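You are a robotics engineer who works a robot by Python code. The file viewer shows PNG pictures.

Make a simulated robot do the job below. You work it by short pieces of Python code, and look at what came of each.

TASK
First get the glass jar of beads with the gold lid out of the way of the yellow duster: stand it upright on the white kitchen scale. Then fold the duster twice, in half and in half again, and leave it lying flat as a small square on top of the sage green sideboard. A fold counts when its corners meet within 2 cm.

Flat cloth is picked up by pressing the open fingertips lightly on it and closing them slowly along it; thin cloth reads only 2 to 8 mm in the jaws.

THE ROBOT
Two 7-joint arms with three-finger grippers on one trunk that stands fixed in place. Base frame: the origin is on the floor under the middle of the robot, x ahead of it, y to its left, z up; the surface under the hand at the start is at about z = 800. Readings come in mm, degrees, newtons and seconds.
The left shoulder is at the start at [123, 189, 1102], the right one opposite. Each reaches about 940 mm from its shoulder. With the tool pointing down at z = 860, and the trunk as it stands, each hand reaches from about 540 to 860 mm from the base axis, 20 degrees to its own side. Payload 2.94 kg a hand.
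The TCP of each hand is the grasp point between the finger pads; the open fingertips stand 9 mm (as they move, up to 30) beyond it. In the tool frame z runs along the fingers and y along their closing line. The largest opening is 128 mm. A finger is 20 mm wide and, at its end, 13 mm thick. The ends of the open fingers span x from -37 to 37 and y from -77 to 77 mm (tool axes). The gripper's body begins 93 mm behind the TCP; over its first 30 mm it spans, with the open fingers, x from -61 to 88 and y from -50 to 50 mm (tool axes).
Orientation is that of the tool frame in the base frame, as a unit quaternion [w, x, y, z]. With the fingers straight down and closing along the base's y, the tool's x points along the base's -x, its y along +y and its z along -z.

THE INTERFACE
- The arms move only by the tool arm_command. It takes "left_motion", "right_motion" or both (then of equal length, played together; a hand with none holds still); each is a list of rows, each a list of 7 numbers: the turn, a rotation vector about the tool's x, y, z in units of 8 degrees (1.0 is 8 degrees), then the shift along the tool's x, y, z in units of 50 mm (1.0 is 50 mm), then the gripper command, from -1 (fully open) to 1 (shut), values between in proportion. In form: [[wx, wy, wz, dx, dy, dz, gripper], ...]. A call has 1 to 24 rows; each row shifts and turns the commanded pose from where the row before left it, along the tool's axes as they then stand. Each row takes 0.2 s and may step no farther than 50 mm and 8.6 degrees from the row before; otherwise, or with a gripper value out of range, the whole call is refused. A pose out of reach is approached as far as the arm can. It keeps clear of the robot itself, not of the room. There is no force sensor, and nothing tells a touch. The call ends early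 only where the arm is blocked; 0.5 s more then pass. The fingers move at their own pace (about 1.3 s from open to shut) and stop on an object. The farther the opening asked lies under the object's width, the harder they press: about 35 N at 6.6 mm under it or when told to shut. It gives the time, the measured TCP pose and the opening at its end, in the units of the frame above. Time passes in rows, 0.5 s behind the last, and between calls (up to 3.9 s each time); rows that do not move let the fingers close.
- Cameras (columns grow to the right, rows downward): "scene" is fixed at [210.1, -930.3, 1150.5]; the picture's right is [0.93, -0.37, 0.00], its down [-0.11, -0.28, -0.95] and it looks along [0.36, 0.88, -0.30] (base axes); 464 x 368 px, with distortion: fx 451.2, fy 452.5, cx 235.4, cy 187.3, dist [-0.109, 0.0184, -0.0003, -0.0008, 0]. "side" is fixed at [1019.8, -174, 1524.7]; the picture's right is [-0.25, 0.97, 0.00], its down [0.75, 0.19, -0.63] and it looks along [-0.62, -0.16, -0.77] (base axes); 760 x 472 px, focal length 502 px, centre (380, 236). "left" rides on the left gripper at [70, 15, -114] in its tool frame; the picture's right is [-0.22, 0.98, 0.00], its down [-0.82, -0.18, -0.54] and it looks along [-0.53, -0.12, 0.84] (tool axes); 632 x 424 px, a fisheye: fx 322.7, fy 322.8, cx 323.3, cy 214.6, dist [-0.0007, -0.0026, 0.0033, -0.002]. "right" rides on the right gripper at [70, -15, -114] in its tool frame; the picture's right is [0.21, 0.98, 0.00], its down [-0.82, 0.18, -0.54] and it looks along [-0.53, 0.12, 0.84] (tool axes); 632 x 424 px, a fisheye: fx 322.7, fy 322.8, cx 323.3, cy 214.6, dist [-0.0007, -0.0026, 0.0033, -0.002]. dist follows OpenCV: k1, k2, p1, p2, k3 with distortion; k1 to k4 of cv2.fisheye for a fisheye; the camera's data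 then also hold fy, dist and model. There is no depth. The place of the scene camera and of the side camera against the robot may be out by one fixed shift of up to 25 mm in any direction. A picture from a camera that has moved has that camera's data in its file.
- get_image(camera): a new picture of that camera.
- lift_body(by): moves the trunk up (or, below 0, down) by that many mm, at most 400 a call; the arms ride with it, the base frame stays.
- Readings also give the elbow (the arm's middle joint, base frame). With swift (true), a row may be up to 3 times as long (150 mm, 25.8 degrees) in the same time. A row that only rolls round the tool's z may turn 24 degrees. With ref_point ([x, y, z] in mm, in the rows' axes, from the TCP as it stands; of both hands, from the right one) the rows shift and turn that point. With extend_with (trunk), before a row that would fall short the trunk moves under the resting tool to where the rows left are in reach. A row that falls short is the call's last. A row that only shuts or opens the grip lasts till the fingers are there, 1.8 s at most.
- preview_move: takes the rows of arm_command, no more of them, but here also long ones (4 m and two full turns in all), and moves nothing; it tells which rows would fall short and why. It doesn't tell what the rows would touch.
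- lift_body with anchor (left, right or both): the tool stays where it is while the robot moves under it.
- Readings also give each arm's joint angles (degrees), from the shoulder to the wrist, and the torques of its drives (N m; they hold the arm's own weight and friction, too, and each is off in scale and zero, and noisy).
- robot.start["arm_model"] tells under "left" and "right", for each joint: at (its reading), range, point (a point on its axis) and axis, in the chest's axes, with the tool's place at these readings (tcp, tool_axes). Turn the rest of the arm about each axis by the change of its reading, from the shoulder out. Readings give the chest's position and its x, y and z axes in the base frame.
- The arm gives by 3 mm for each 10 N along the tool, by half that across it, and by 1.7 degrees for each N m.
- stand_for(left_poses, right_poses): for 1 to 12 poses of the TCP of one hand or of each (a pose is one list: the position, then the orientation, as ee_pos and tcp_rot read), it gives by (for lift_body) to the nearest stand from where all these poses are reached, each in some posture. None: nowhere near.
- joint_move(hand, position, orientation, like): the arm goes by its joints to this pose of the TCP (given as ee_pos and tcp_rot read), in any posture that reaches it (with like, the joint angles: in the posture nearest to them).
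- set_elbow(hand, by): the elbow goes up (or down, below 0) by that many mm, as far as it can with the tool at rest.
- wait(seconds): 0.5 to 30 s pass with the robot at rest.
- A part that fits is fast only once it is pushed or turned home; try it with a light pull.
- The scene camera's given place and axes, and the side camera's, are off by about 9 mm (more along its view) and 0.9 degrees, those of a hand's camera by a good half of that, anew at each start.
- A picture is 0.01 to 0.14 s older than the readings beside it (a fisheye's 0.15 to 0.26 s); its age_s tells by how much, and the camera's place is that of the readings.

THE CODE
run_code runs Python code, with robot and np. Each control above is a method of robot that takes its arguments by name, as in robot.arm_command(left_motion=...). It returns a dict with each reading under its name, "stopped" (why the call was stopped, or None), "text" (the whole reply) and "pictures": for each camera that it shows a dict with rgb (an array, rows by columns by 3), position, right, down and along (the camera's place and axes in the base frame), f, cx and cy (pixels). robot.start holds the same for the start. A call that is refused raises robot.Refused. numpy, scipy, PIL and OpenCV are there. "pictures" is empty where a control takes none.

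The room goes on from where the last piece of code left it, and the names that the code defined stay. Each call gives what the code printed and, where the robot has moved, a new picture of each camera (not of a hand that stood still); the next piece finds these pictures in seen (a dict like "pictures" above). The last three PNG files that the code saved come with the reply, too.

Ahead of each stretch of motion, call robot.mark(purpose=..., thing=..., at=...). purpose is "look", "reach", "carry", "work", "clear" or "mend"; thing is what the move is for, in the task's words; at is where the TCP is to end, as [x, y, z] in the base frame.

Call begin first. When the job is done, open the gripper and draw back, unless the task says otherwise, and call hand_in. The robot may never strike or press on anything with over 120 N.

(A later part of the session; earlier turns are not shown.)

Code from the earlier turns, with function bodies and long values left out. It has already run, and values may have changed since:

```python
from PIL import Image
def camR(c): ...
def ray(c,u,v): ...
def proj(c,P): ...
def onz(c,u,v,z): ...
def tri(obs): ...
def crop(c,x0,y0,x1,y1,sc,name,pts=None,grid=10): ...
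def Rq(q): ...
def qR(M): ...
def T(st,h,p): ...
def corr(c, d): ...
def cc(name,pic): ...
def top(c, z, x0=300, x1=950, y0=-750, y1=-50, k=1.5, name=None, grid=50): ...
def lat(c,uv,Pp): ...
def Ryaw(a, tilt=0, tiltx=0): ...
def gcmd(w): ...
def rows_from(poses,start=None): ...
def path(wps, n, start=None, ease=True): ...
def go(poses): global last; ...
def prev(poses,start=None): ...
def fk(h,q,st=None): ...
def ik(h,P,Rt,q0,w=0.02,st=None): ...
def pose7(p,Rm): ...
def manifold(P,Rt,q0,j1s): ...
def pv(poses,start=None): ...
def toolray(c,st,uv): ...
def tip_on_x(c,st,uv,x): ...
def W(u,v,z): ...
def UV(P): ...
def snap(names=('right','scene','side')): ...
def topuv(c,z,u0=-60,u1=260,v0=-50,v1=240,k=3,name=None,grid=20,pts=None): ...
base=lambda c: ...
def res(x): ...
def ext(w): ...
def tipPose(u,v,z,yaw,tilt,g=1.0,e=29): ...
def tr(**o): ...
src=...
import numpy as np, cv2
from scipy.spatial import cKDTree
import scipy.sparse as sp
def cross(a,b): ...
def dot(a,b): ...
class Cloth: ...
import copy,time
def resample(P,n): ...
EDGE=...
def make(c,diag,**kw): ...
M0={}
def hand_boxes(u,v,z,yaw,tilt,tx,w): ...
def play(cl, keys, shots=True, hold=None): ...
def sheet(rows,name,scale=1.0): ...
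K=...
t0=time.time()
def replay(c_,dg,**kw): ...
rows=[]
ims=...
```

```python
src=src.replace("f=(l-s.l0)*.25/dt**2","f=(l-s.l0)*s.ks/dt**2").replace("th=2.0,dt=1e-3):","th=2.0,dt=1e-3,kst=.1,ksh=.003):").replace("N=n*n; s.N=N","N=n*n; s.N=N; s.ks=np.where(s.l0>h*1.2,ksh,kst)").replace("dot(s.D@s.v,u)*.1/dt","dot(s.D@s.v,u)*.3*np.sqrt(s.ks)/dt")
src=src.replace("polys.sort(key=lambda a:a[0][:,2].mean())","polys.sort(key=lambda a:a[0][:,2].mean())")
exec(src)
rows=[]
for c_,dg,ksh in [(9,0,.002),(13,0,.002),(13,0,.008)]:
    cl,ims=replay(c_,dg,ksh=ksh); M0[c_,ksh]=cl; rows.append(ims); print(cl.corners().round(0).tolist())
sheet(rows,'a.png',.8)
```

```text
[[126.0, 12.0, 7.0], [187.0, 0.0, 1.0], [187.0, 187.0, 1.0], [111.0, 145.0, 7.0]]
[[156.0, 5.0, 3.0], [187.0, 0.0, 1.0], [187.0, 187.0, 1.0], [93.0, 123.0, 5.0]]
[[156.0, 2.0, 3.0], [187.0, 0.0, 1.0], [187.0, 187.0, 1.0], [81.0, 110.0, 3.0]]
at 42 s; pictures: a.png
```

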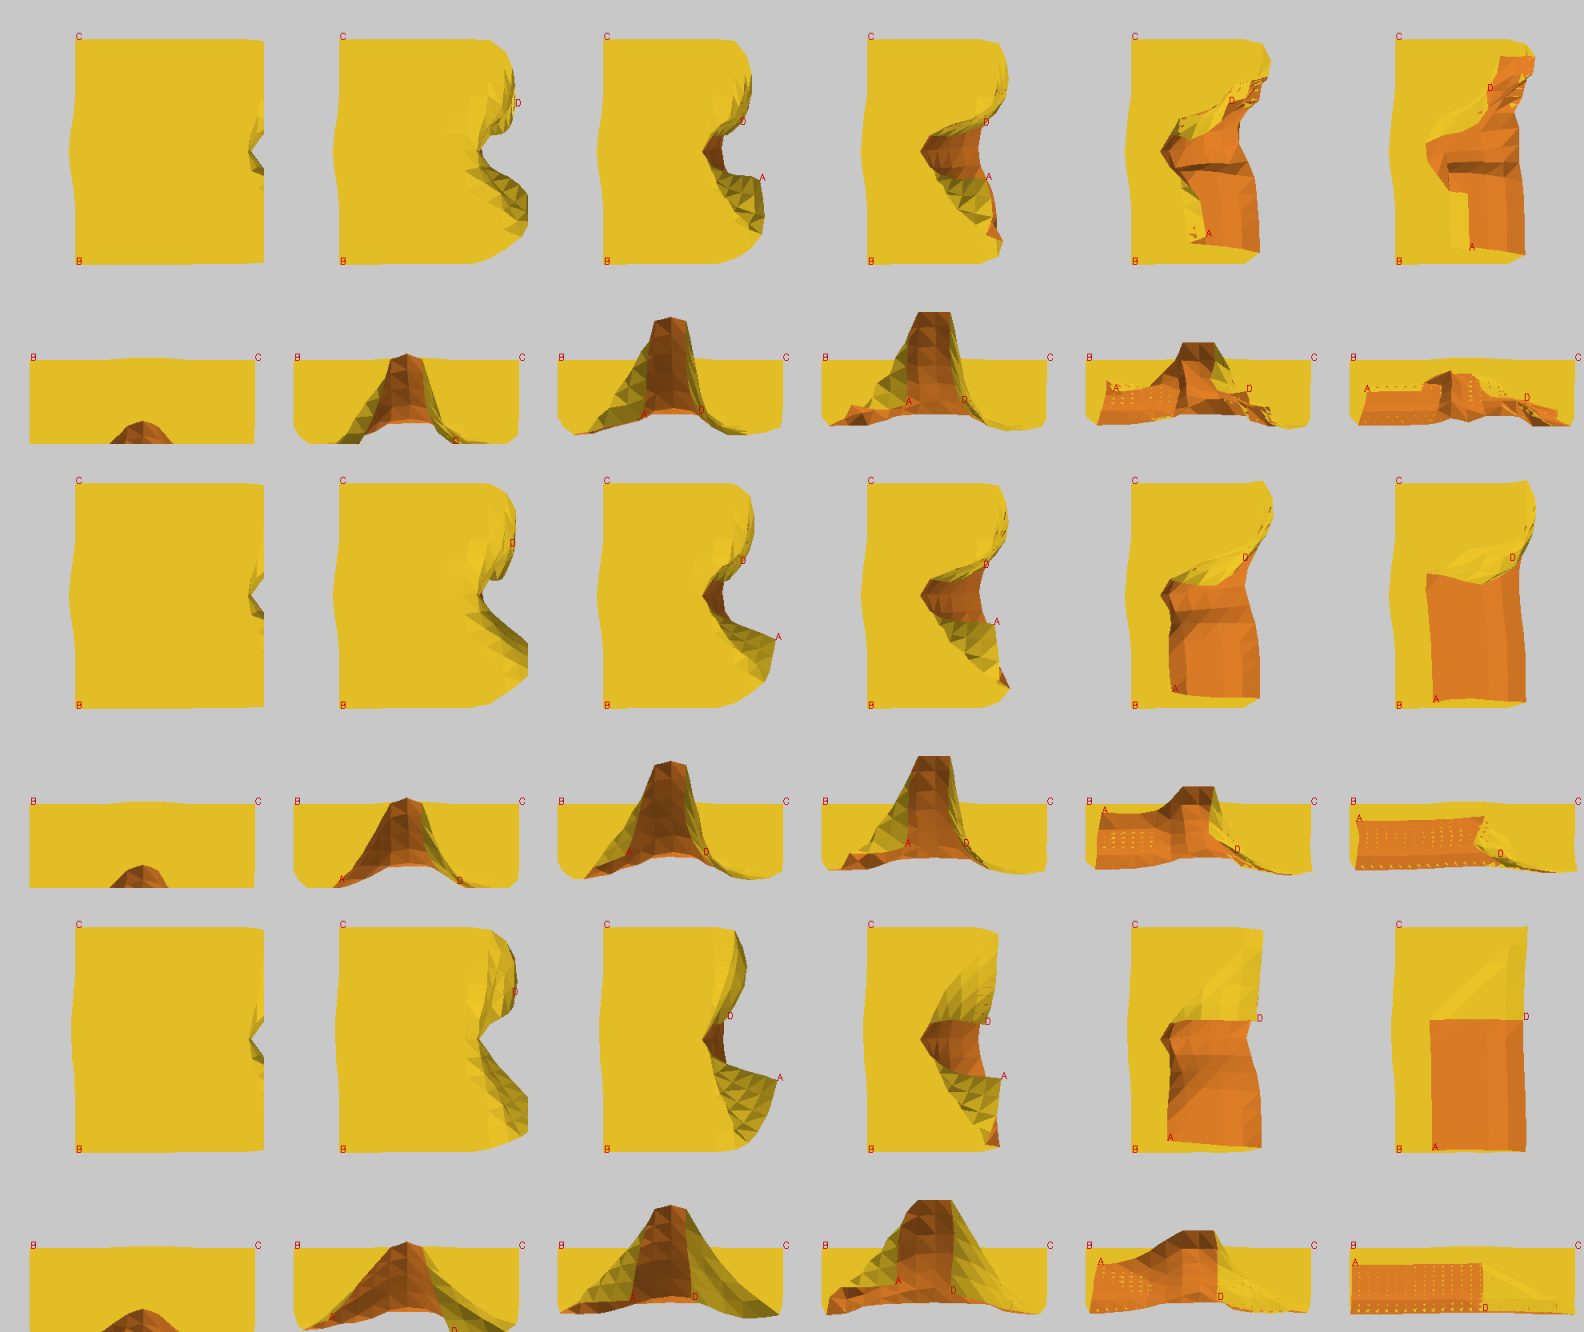

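```python
def rs(P,n):
    P=np.array(P,float); t=np.r_[0,np.cumsum(np.linalg.norm(np.diff(P,axis=0),axis=1))]; q=np.linspace(0,t[-1],n)
    return np.stack([np.interp(q,t,P[:,k]) for k in range(3)],1),t[-1]
def make2(n=17,c=11,diag=2,plastic=0.,**kw):
    cl=Cloth(n=n,c=c,diag=diag,**kw)
    ED,_=rs([(76,50,5),(95,62,13),(114,73,19),(130,67,25),(145,65,28),(150,78,29),(141,93,31),(120,100,25),(99,101,16),(82,131,3)],n)
    Bc,_=rs([(159.3,-13.8,1),(174,70,1),(184.3,170.8,1)],n); q=np.linspace(0,187,n)
    F=np.stack([np.interp(q,[0,94,187],a) for a in ([77,93,112],[0,92,184])],1)
    Cr=np.stack([np.interp(q,[0,47,78,94,109,125,156,187],a) for a in ([111,130,140,142,141,142,144,138],[-3,38,66,82,98,114,145,176],[11,16,15,14,15,16,15,15])],1)
    X=np.zeros((n,n,3))
    for j in range(n):
        f,c_=F[j],Cr[j]; mid=(np.array([c_[0],c_[1],c_[2]])+ED[j])/2+[0,0,3*(abs(q[j]-94)>25)]
        X[:,j],l=rs([ED[j],mid,c_,(c_[0]-1,c_[1],5),((f[0]+c_[0])/2,(f[1]+c_[1])/2,5),(f[0]+1,f[1],7),(f[0],f[1],1),Bc[j]],n)
    X=X.reshape(-1,3); cl.x=X.copy(); cl.damp=60; al=np.arange(n*n)
    for i in range(500): cl.step(pins=(al,X,.03))
    for i in range(300): cl.step(pins=(np.r_[:n],X[:n],.02))
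    cl.damp=6; im=cl.both()
    return cl,im
rows=[[],[]]; MM={}
for key in [(13,9,2,.1),(17,9,2,.1),(17,12,2,.1),(17,9,2,.02),(17,12,2,.02)]:
    cl,im=make2(key[0],key[1],key[2],ksh=key[3],kst=.2); rows[0].append(im)
    for i in range(700): cl.step()
    rows[1].append(cl.both()); MM[key]=cl; print(key,cl.corners().round(0).tolist())
sheet(rows,'a.png',.9)
```

```text
(13, 9, 2, 0.1) [[72.0, 49.0, 2.0], [161.0, -15.0, 1.0], [188.0, 173.0, 1.0], [75.0, 128.0, 1.0]]
(17, 9, 2, 0.1) [[71.0, 50.0, 1.0], [159.0, -15.0, 1.0], [186.0, 174.0, 1.0], [84.0, 132.0, 1.0]]
(17, 12, 2, 0.1) [[84.0, 46.0, 7.0], [159.0, -15.0, 1.0], [187.0, 174.0, 1.0], [83.0, 130.0, 1.0]]
(17, 9, 2, 0.02) [[82.0, 54.0, 8.0], [159.0, -14.0, 1.0], [184.0, 172.0, 1.0], [88.0, 127.0, 3.0]]
(17, 12, 2, 0.02) [[84.0, 50.0, 8.0], [159.0, -14.0, 1.0], [184.0, 172.0, 1.0], [80.0, 125.0, 1.0]]
at 42 s; pictures: a.png
```

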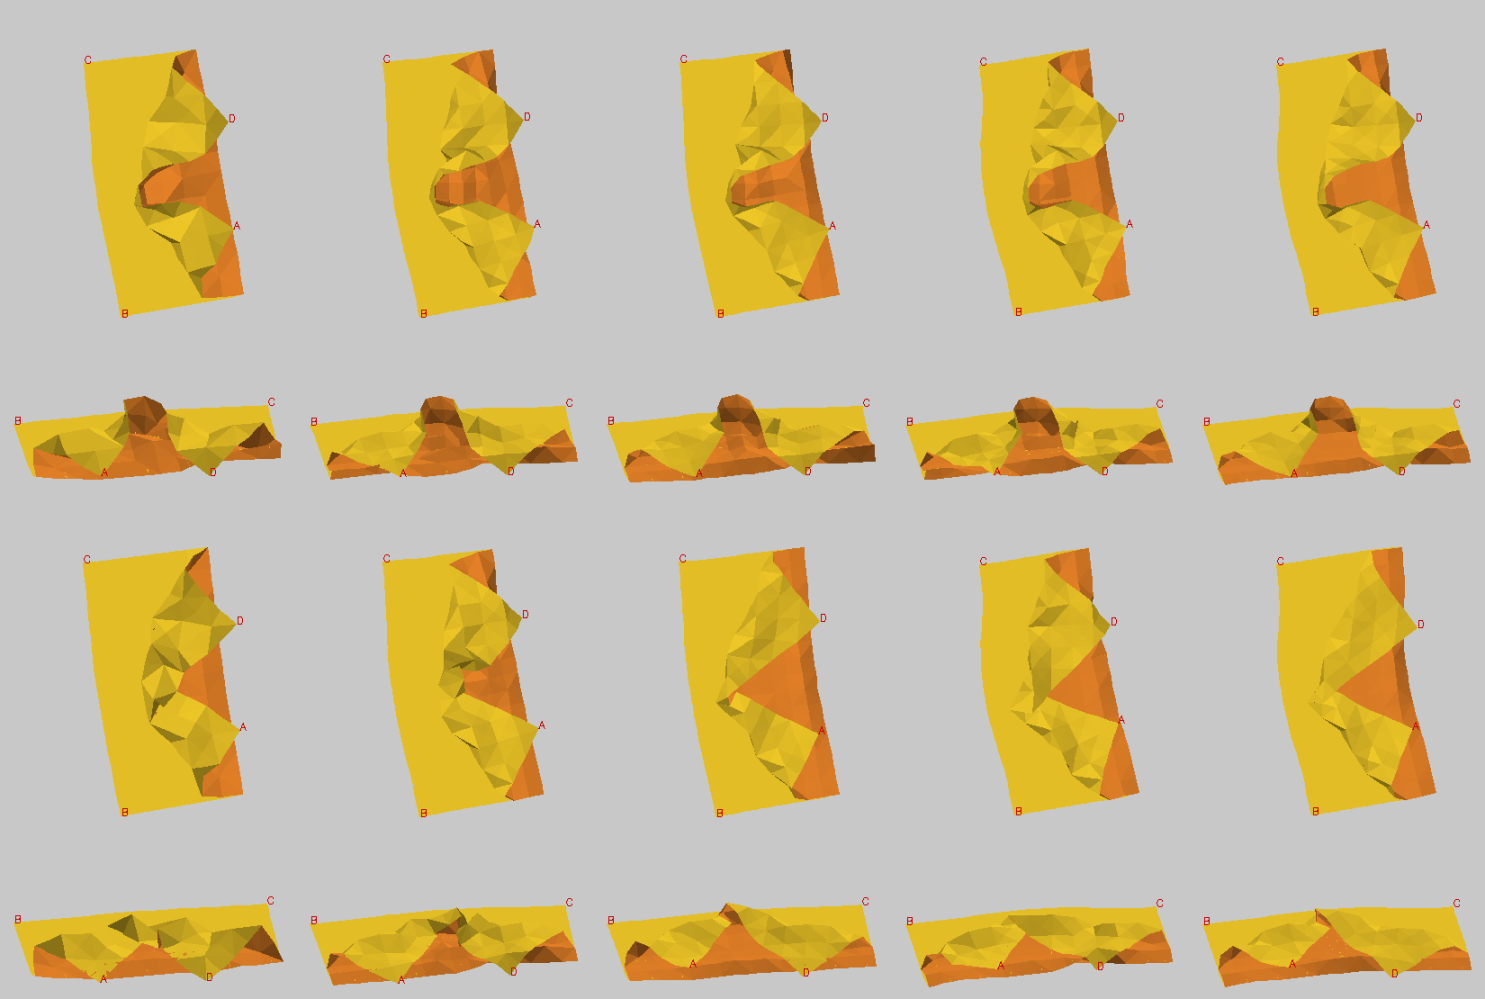

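```python
def one_box(u,v,z,yaw,tilt,tx):
    b=hand_boxes(0,0,0,yaw,tilt,tx,-13)[0]; Rm=b[1]
    return [(b[0]+[u,v,z],Rm,b[2])]
def play1(cl,keys,fn=one_box,settle=400):
    ims=[]; prevb=fn(*keys[0][1:])
    for k0,k1 in zip(keys[:-1],keys[1:]):
        n=int(k1[0]/cl.dt)
        for i in range(1,n+1):
            q=np.array(k0[1:])+(np.array(k1[1:])-np.array(k0[1:]))*i/n; b=fn(*q)
            cl.step([(*x_,p_[0],p_[1]) for x_,p_ in zip(b,prevb)]); prevb=b
        ims.append(cl.both(b))
    for i in range(settle): cl.step()
    ims.append(cl.both()); return ims
base,_=make2(17,13,2,ksh=.05,kst=.2)
SA={'low':[(0,100,86,9,-45,0,0),(.3,118,62,9,-50,0,0),(.3,140,32,9,-55,0,0),(.3,160,0,9,-60,0,0),(.3,180,-30,9,-60,0,0)],
'arc':[(0,97,84,10,-45,0,0),(.3,113,62,16,-50,0,0),(.3,135,35,28,-55,0,0),(.3,160,5,18,-60,0,0),(.3,180,-25,9,-60,0,0)],
'lat':[(0,120,86,9,-80,0,0),(.3,124,56,9,-80,0,0),(.3,135,25,11,-60,0,0),(.3,155,0,11,-40,0,0),(.3,185,-15,9,-30,0,0)]}
rows=[]; t0=time.time()
for k,keys in SA.items():
    cl=copy.deepcopy(base); rows.append(play1(cl,keys)); print(k,cl.corners().round(0).tolist(),time.time()-t0)
sheet(rows,'a.png',.8)
```

```text
low [[160.0, -16.0, 3.0], [159.0, -14.0, 1.0], [186.0, 173.0, 1.0], [110.0, 112.0, 5.0]] 5.532518148422241
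arc [[122.0, 40.0, 5.0], [158.0, -14.0, 1.0], [186.0, 173.0, 1.0], [110.0, 113.0, 5.0]] 10.980279445648193
lat [[160.0, -16.0, 3.0], [159.0, -14.0, 1.0], [186.0, 173.0, 1.0], [110.0, 112.0, 5.0]] 16.406537771224976
at 42 s; pictures: a.png
```

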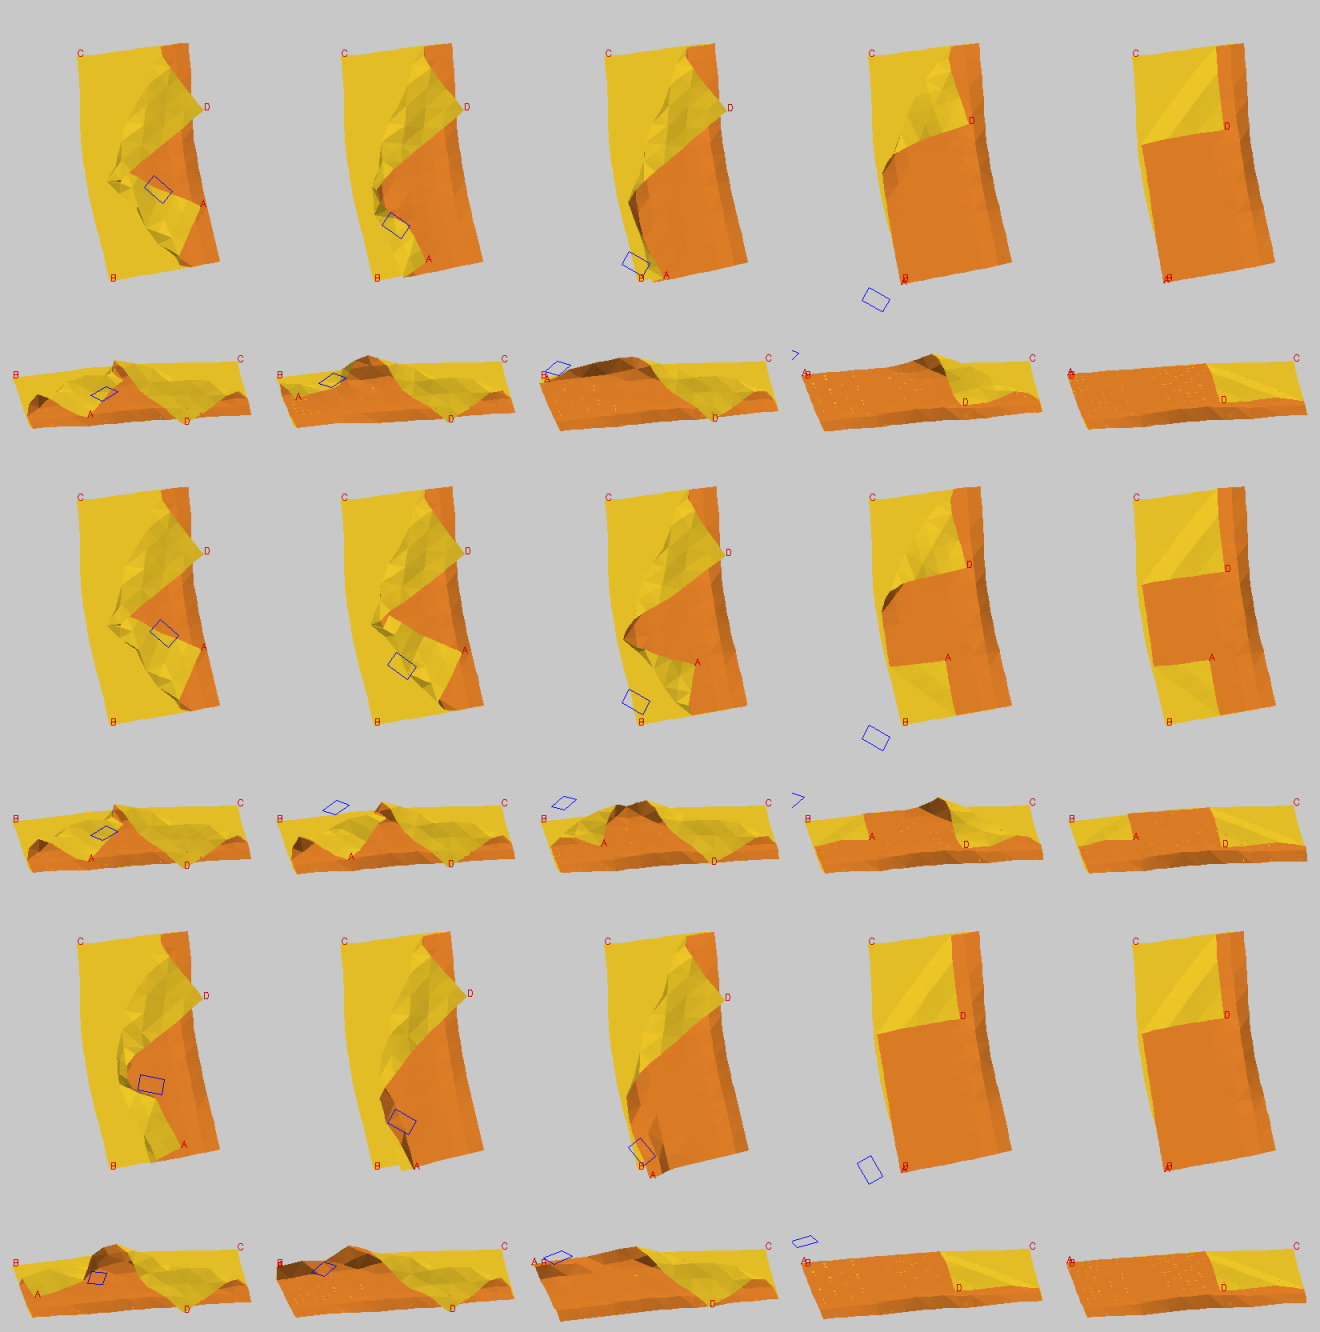

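```python
# yaw=-82: tool y toward -v (fingers -> ear A, thumb -> ear D); leading finger is 27 mm ahead of thumb
SB={'spr1':[(0,100,88,9,-98,0,0,0),(.4,108,87,9,-98,0,0,45),(.4,122,85,9,-98,0,0,90),(.4,140,83,9,-98,0,0,125),(.5,190,78,9,-98,0,0,125)],
'spr2':[(0,106,88,9,-115,0,0,0),(.4,115,87,9,-110,0,0,45),(.4,130,85,9,-105,0,0,90),(.4,148,83,9,-98,0,0,125),(.5,195,78,9,-98,0,0,125)],
'spr3':[(0,100,88,11,-98,0,0,0),(.4,112,87,11,-98,0,0,35),(.4,130,85,11,-98,0,0,70),(.4,150,83,11,-98,0,0,100),(.5,195,78,11,-98,0,0,110)]}
rows=[]; t0=time.time()
for k,keys in SB.items():
    cl=copy.deepcopy(base); rows.append(play1(cl,keys,hand_boxes)); print(k,cl.corners().round(0).tolist(),time.time()-t0)
sheet(rows,'a.png',.8)
```

```text
spr1 [[162.0, -13.0, 3.0], [158.0, -14.0, 1.0], [187.0, 173.0, 1.0], [189.0, 172.0, 3.0]] 7.195590972900391
spr2 [[162.0, -13.0, 3.0], [159.0, -14.0, 1.0], [187.0, 173.0, 1.0], [189.0, 172.0, 3.0]] 13.92980170249939
spr3 [[162.0, -13.0, 3.0], [158.0, -14.0, 1.0], [186.0, 173.0, 1.0], [189.0, 172.0, 3.0]] 21.702343463897705
at 42 s; pictures: a.png
```

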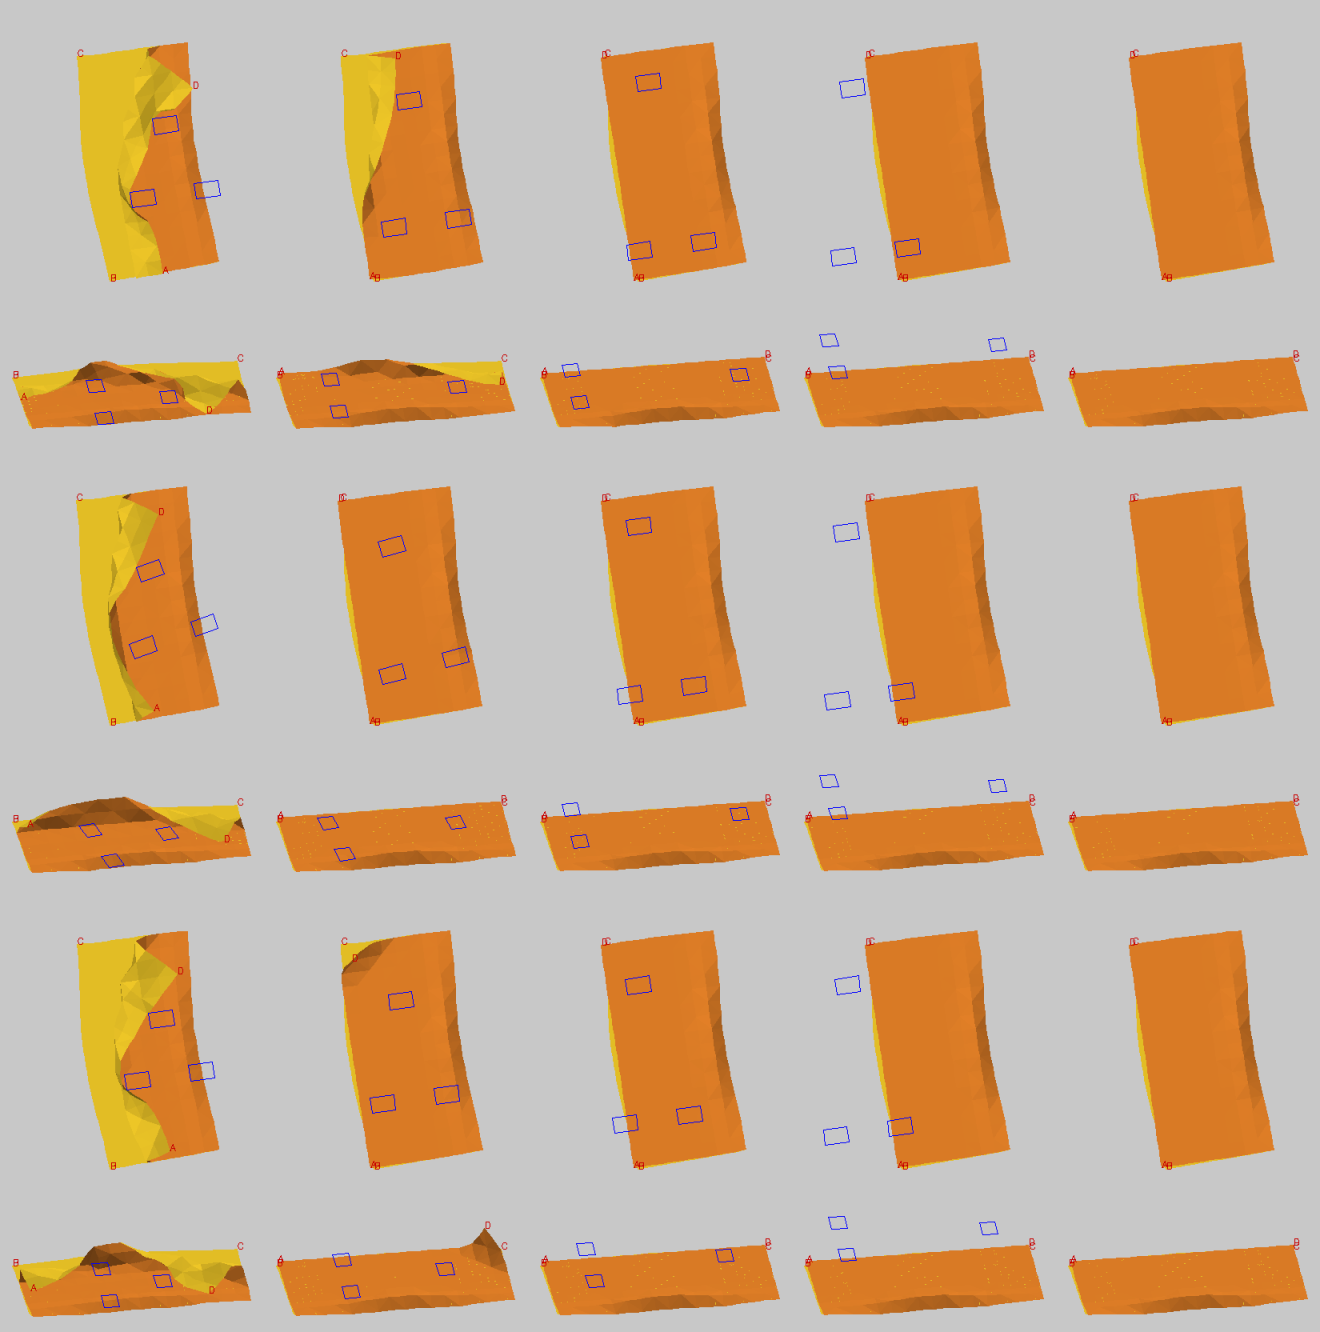

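```python
def eeff(w): return 29.0-(65-np.sqrt(65**2-((w-32)/2)**2))
def hp(u,v,zeff,myaw,w,tilt=0,tx=0):
    Rm=Ryaw(-myaw-47,tilt,tx); return (W(u,v,zeff)-eeff(w)*Rm[:,2],Rm,gcmd(w))
print([round(eeff(w),1) for w in (0,19,44,70,100,128)])
ps=path([hp(105,82.5,862,-72,0),hp(97,83,838,-80,0)],13)
t_=pv(ps+[hp(102,82.6,810,-80,0),hp(112,83,809,-95,45),hp(135,82,809,-98,90),hp(190,76,809,-98,110)]); print(t_)
robot.mark(purpose='mend',thing='yellow duster',at=[float(a) for a in hp(102,82.6,810,-80,0)[0]])
if t_.startswith('every'):
    r=go(ps)
    S=snap(('right','scene','side','left')); topuv(S['right'],815,u0=40,u1=220,v0=-20,v1=200,k=4,name='a.png'); crop(S['scene'],255,200,400,290,8,'b.png')
```

```text
[np.float64(27.0), np.float64(28.7), np.float64(28.7), np.float64(26.2), np.float64(19.4), np.float64(7.8)]
every row is in reach
t 45.2 pos [552.8, -390.9, 865.3] err [-0.05  0.35  0.3 ] rot err [0.22 0.07 0.12] w 0.0 stopped None
  joints [-48.4, 120.0, 73.1, 97.2, 103.5, -74.3, -6.3] tq [11.99, -1.34, 11.21, -2.38, 0.03, -0.01, -0.06] elbow [247.9, -510.5, 1187.9] chest [74.0, -0.4, 1097.9]
at 48 s; pictures: scene, right, side, a.png, b.png
```

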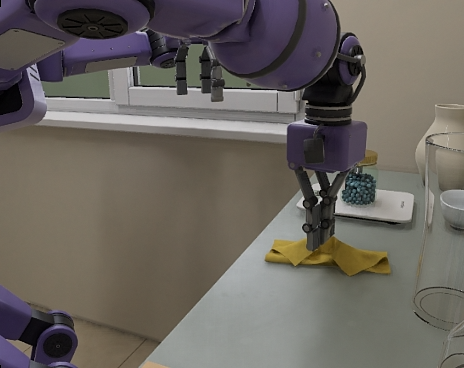

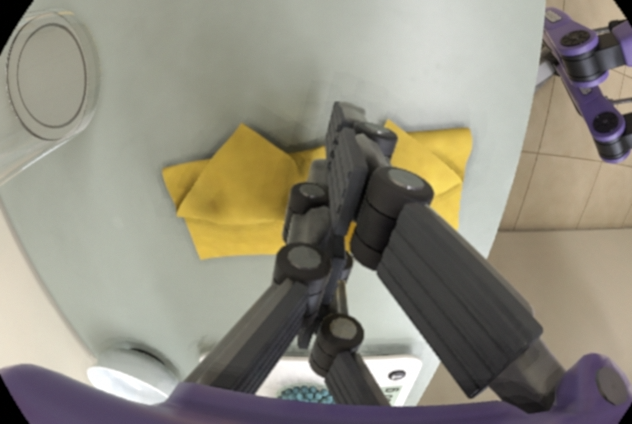

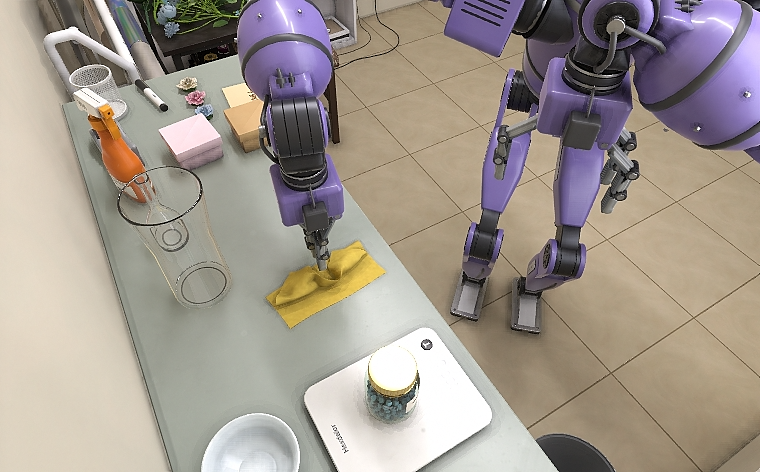

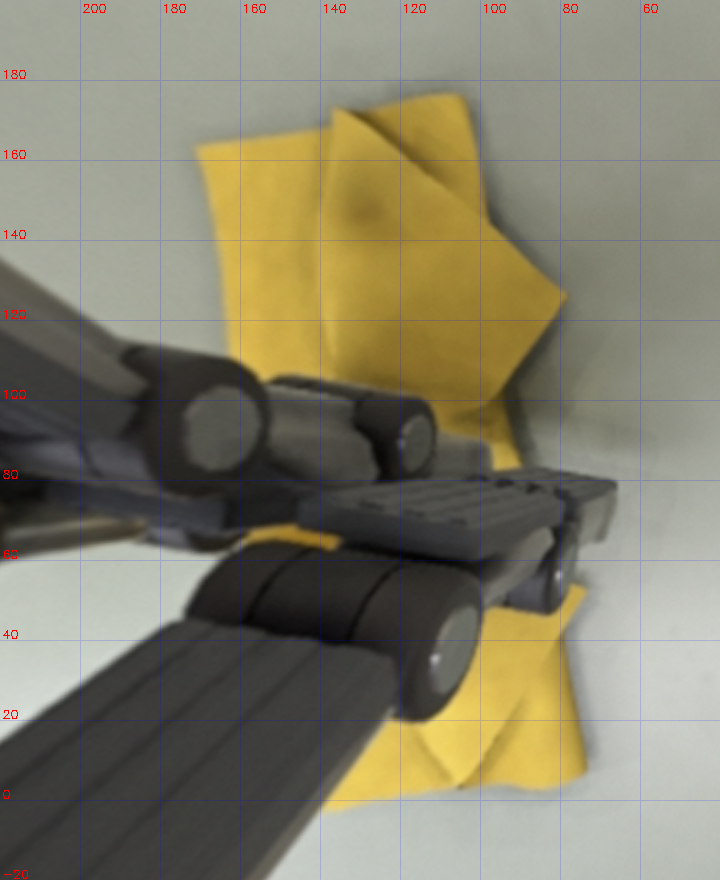

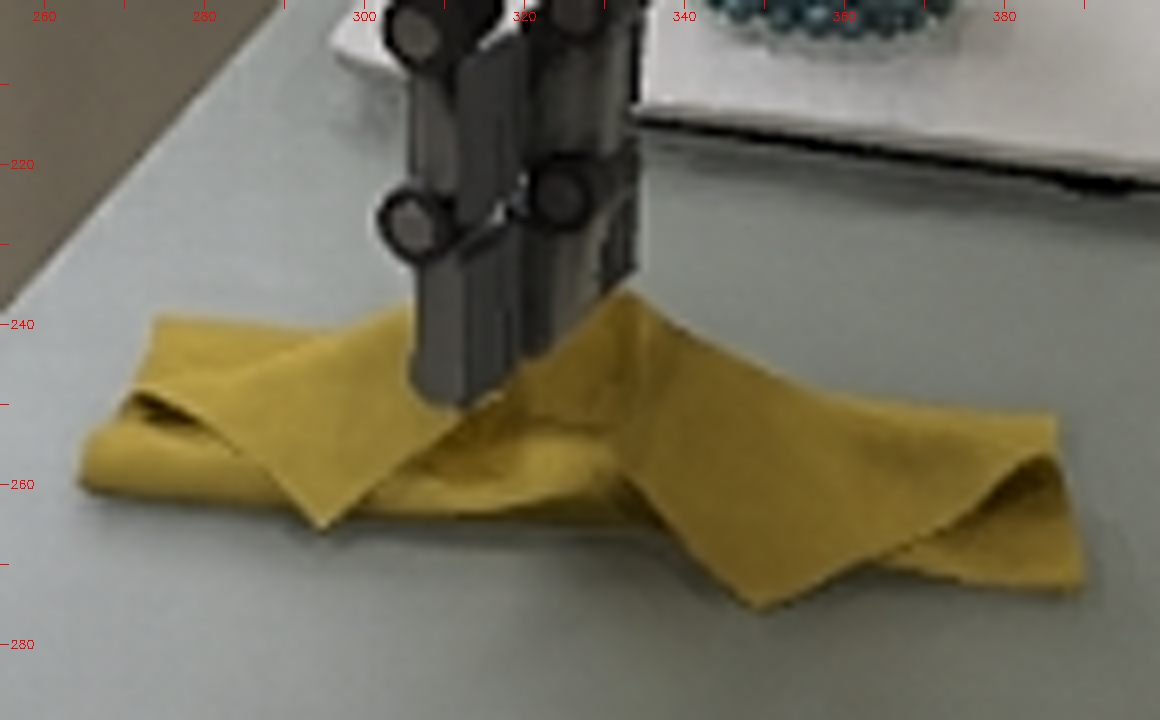

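```python
r=go(path([hp(101.5,82.3,809.5,-80,0)],5))
S=snap(('right','scene','side','left')); crop(S['side'],260,225,390,335,8,'a.png'); crop(S['scene'],255,200,400,290,8,'b.png'); crop(S['left'],70,120,200,270,6,'c.png')
```

```text
t 51.1 pos [554.5, -387.2, 835.2] err [-1.16  0.47 -1.3 ] rot err [0.08 0.14 0.23] w 0.0 stopped None
  joints [-50.4, 122.1, 70.8, 96.7, 103.0, -69.9, -5.6] tq [12.37, -1.83, 10.97, -2.29, -0.06, -0.05, -0.02] elbow [259.5, -504.1, 1184.6] chest [74.0, -0.3, 1097.9]
at 51 s; pictures: scene, right, side, a.png, b.png, c.png
```

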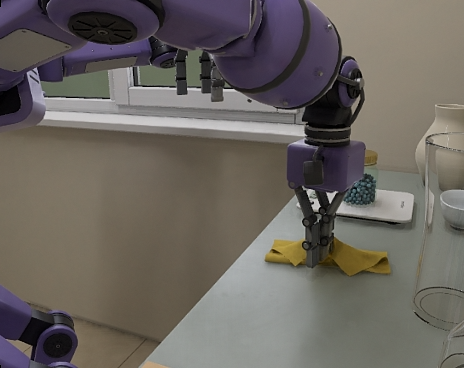

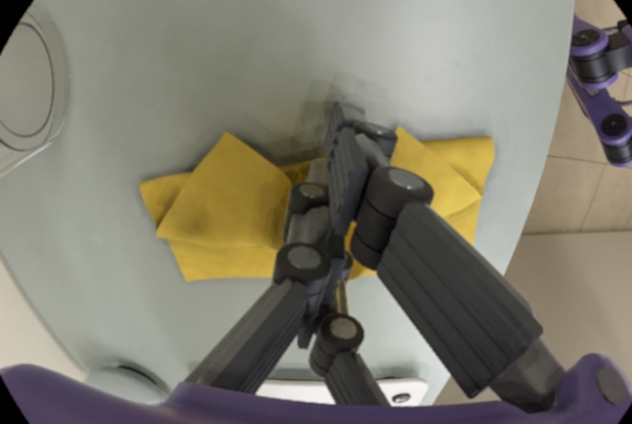

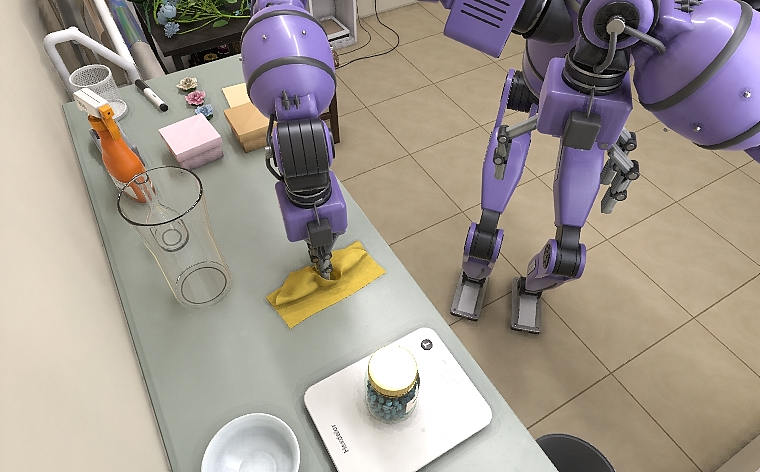

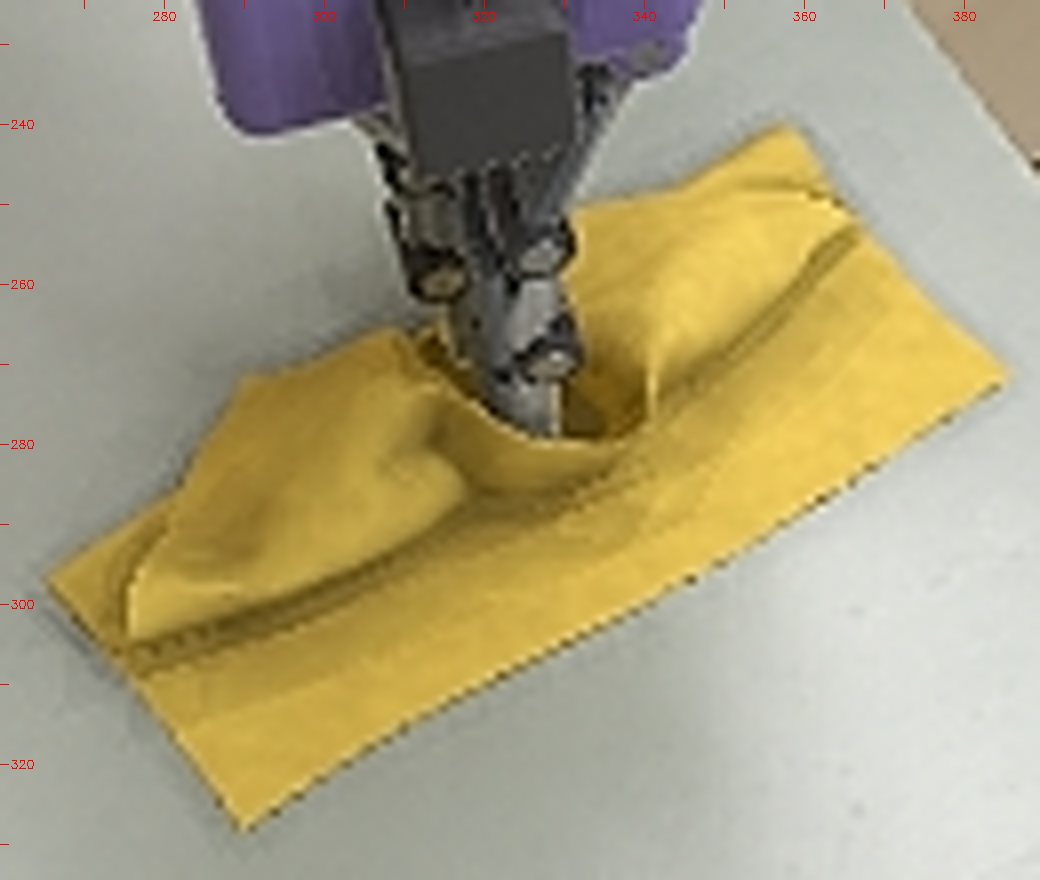

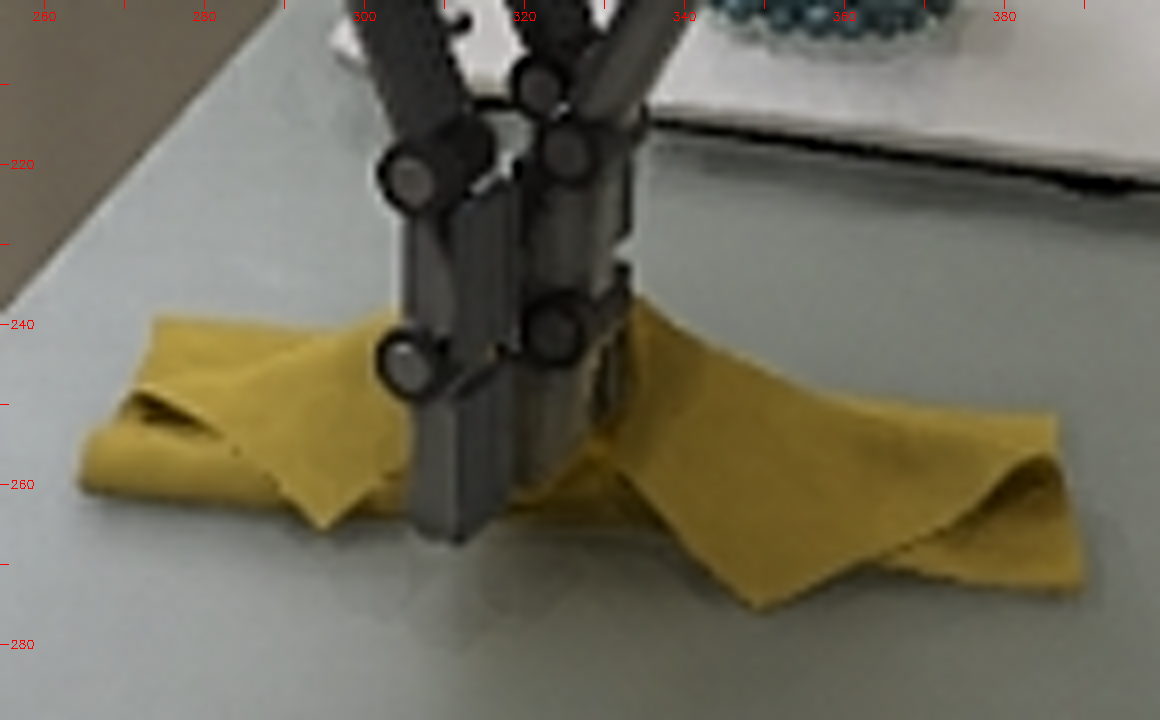

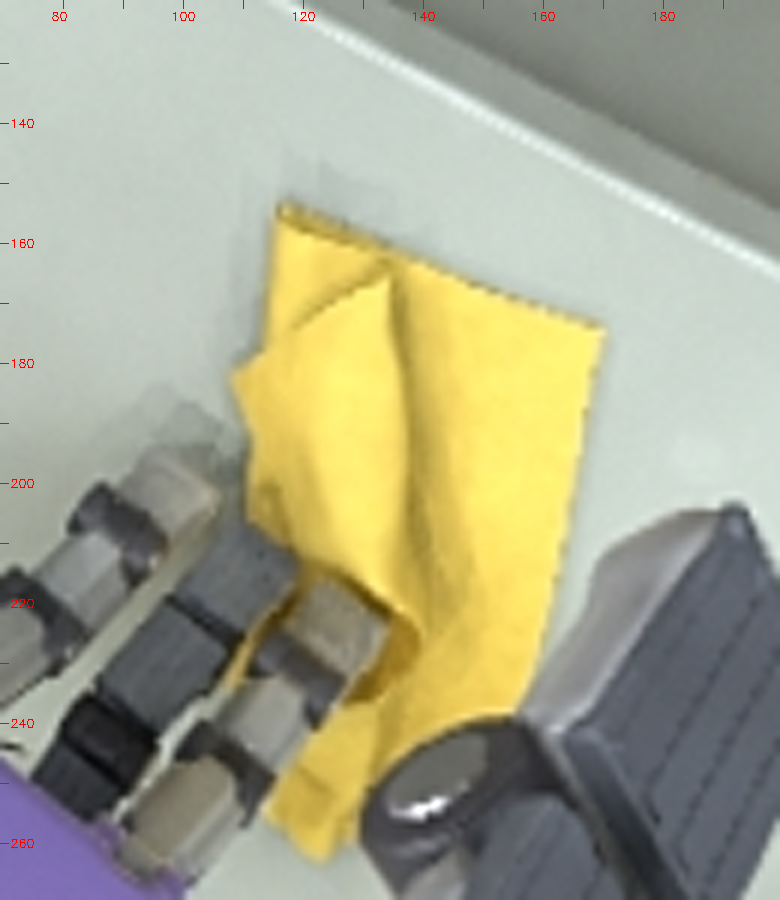

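```python
robot.mark(purpose='mend',thing='yellow duster',at=[float(a) for a in hp(114,84,810.5,-97,48,0,4)[0]])
ps=[hp(101.5+12.5*f,82.3+1.7*f,810+.5*f,-80-17*f,48*f,0,4*min(1,1.5*f)) for f in np.arange(1,7)/6]
r=go(ps)
def look():
    global S
    S=snap(('right','scene','side','left')); crop(S['side'],250,215,410,345,7,'a.png'); crop(S['scene'],245,200,410,295,7,'b.png'); crop(S['left'],70,120,200,280,5,'c.png')
look()
```

```text
t 52.6 pos [566.5, -379.2, 839.6] err [-0.74 -0.34  0.66] rot err [0.01 0.05 0.05] w 48.2 stopped None
  joints [-49.3, 126.4, 70.3, 93.4, 103.1, -73.6, -21.5] tq [14.38, -1.77, 10.28, -2.5, 0.01, -0.22, -0.11] elbow [279.9, -490.0, 1184.0] chest [74.1, -0.2, 1097.9]
at 53 s; pictures: scene, right, side, a.png, b.png, c.png
```

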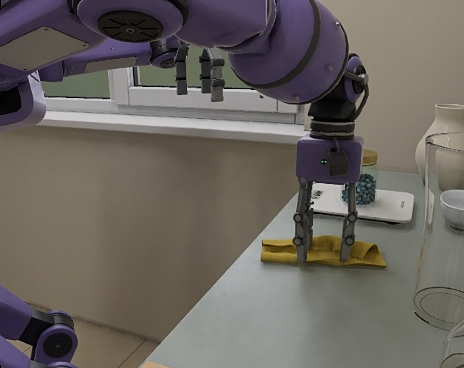

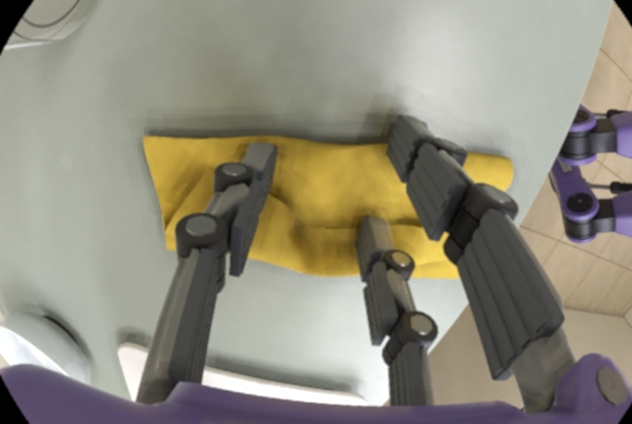

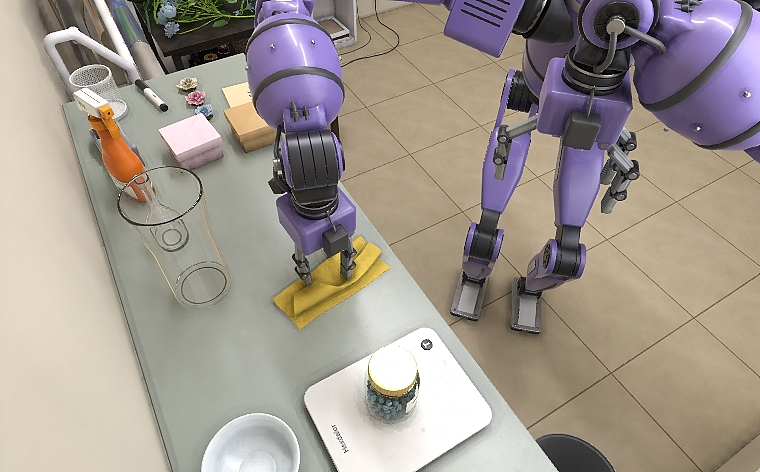

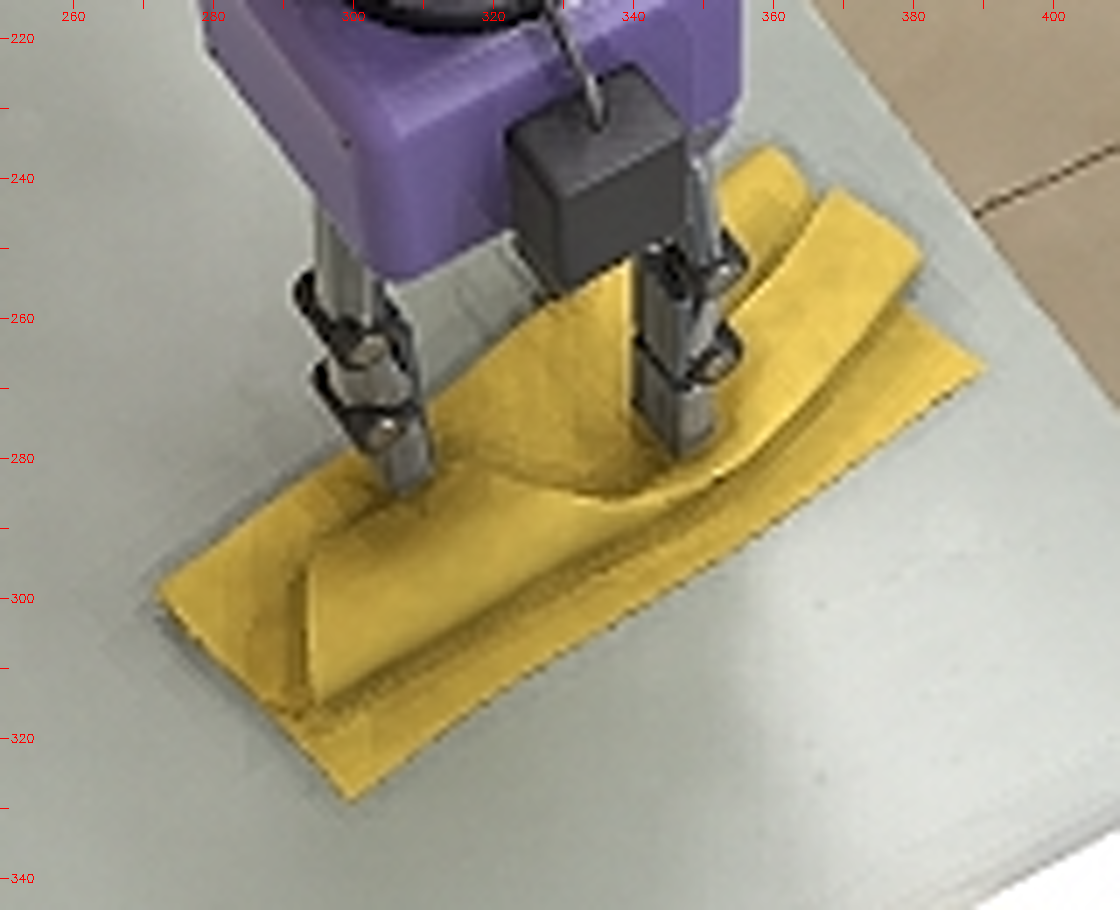

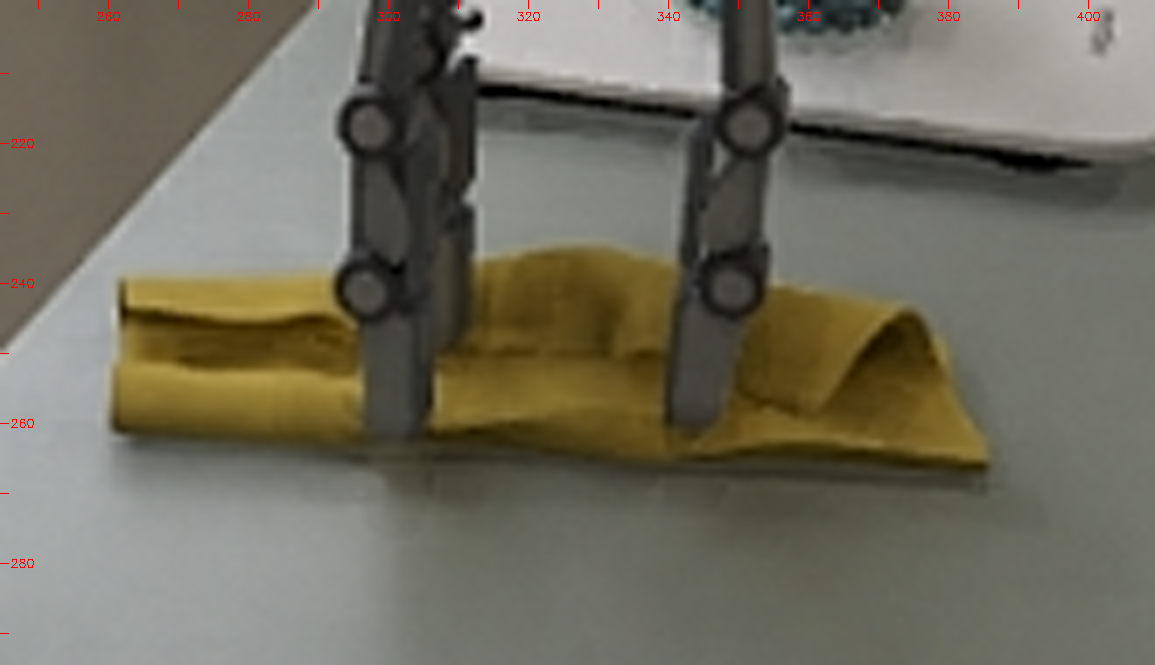

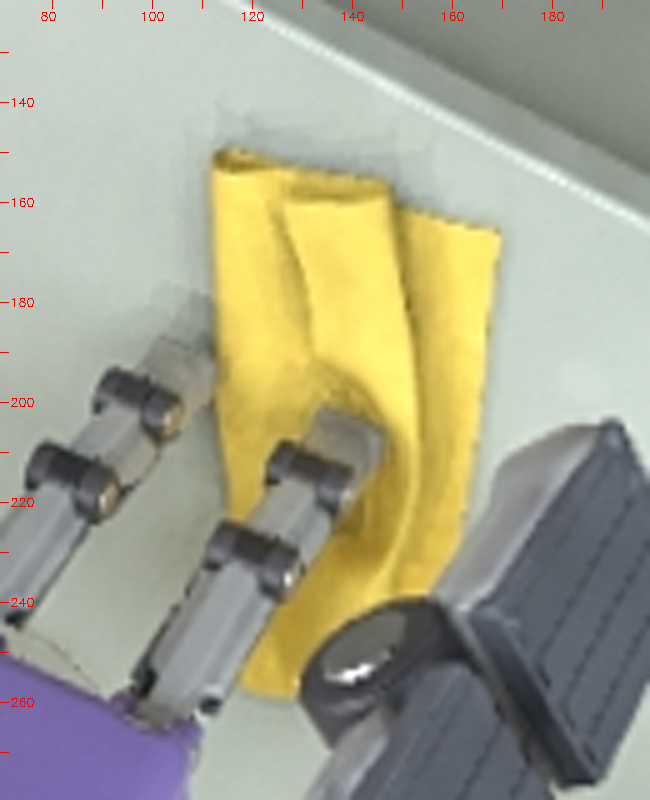

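```python
topuv(S['side'],806,u0=40,u1=240,v0=-60,v1=200,k=4,name='a.png'); topuv(S['right'],806,u0=40,u1=240,v0=-60,v1=200,k=4,name='b.png')
print('A',tr(side=(368.7,241.3),left=(126,157),scene=(262.3,244)))
print('D',tr(side=(293.5,291.5),scene=(361.5,258.5)))
print('B',tr(side=(390.3,267.5),left=(169.8,165.5)))
print('C',UV(onz(S['side'],299.5,329.3,802)))
print('apexD',tr(side=(294.5,313),scene=(374,244)))
print('foldD',tr(side=(271.7,299.3),scene=(385.8,266),right=(144,136)))
print('foldA',tr(side=(360,236),scene=(260.5,259),left=(112.5,151.5)))
```

```text
A (array([ 98.73, -12.74, 818.77]), [0.2, 1.0, 0.9])
D (array([127.54, 140.18, 809.85]), [0.6, 0.6])
B (array([154.21, -24.81, 801.39]), [0.4, 0.4])
C [191.97 157.93 802.  ]
apexD (array([170.22, 153.35, 817.42]), [2.1, 2.1])
foldD (array([122.47, 176.8 , 806.41]), [0.3, 0.5, 0.6])
foldA (array([ 73.15,  -5.3 , 808.65]), [2.7, 2.1, 2.1])
at 53 s; pictures: a.png, b.png
```

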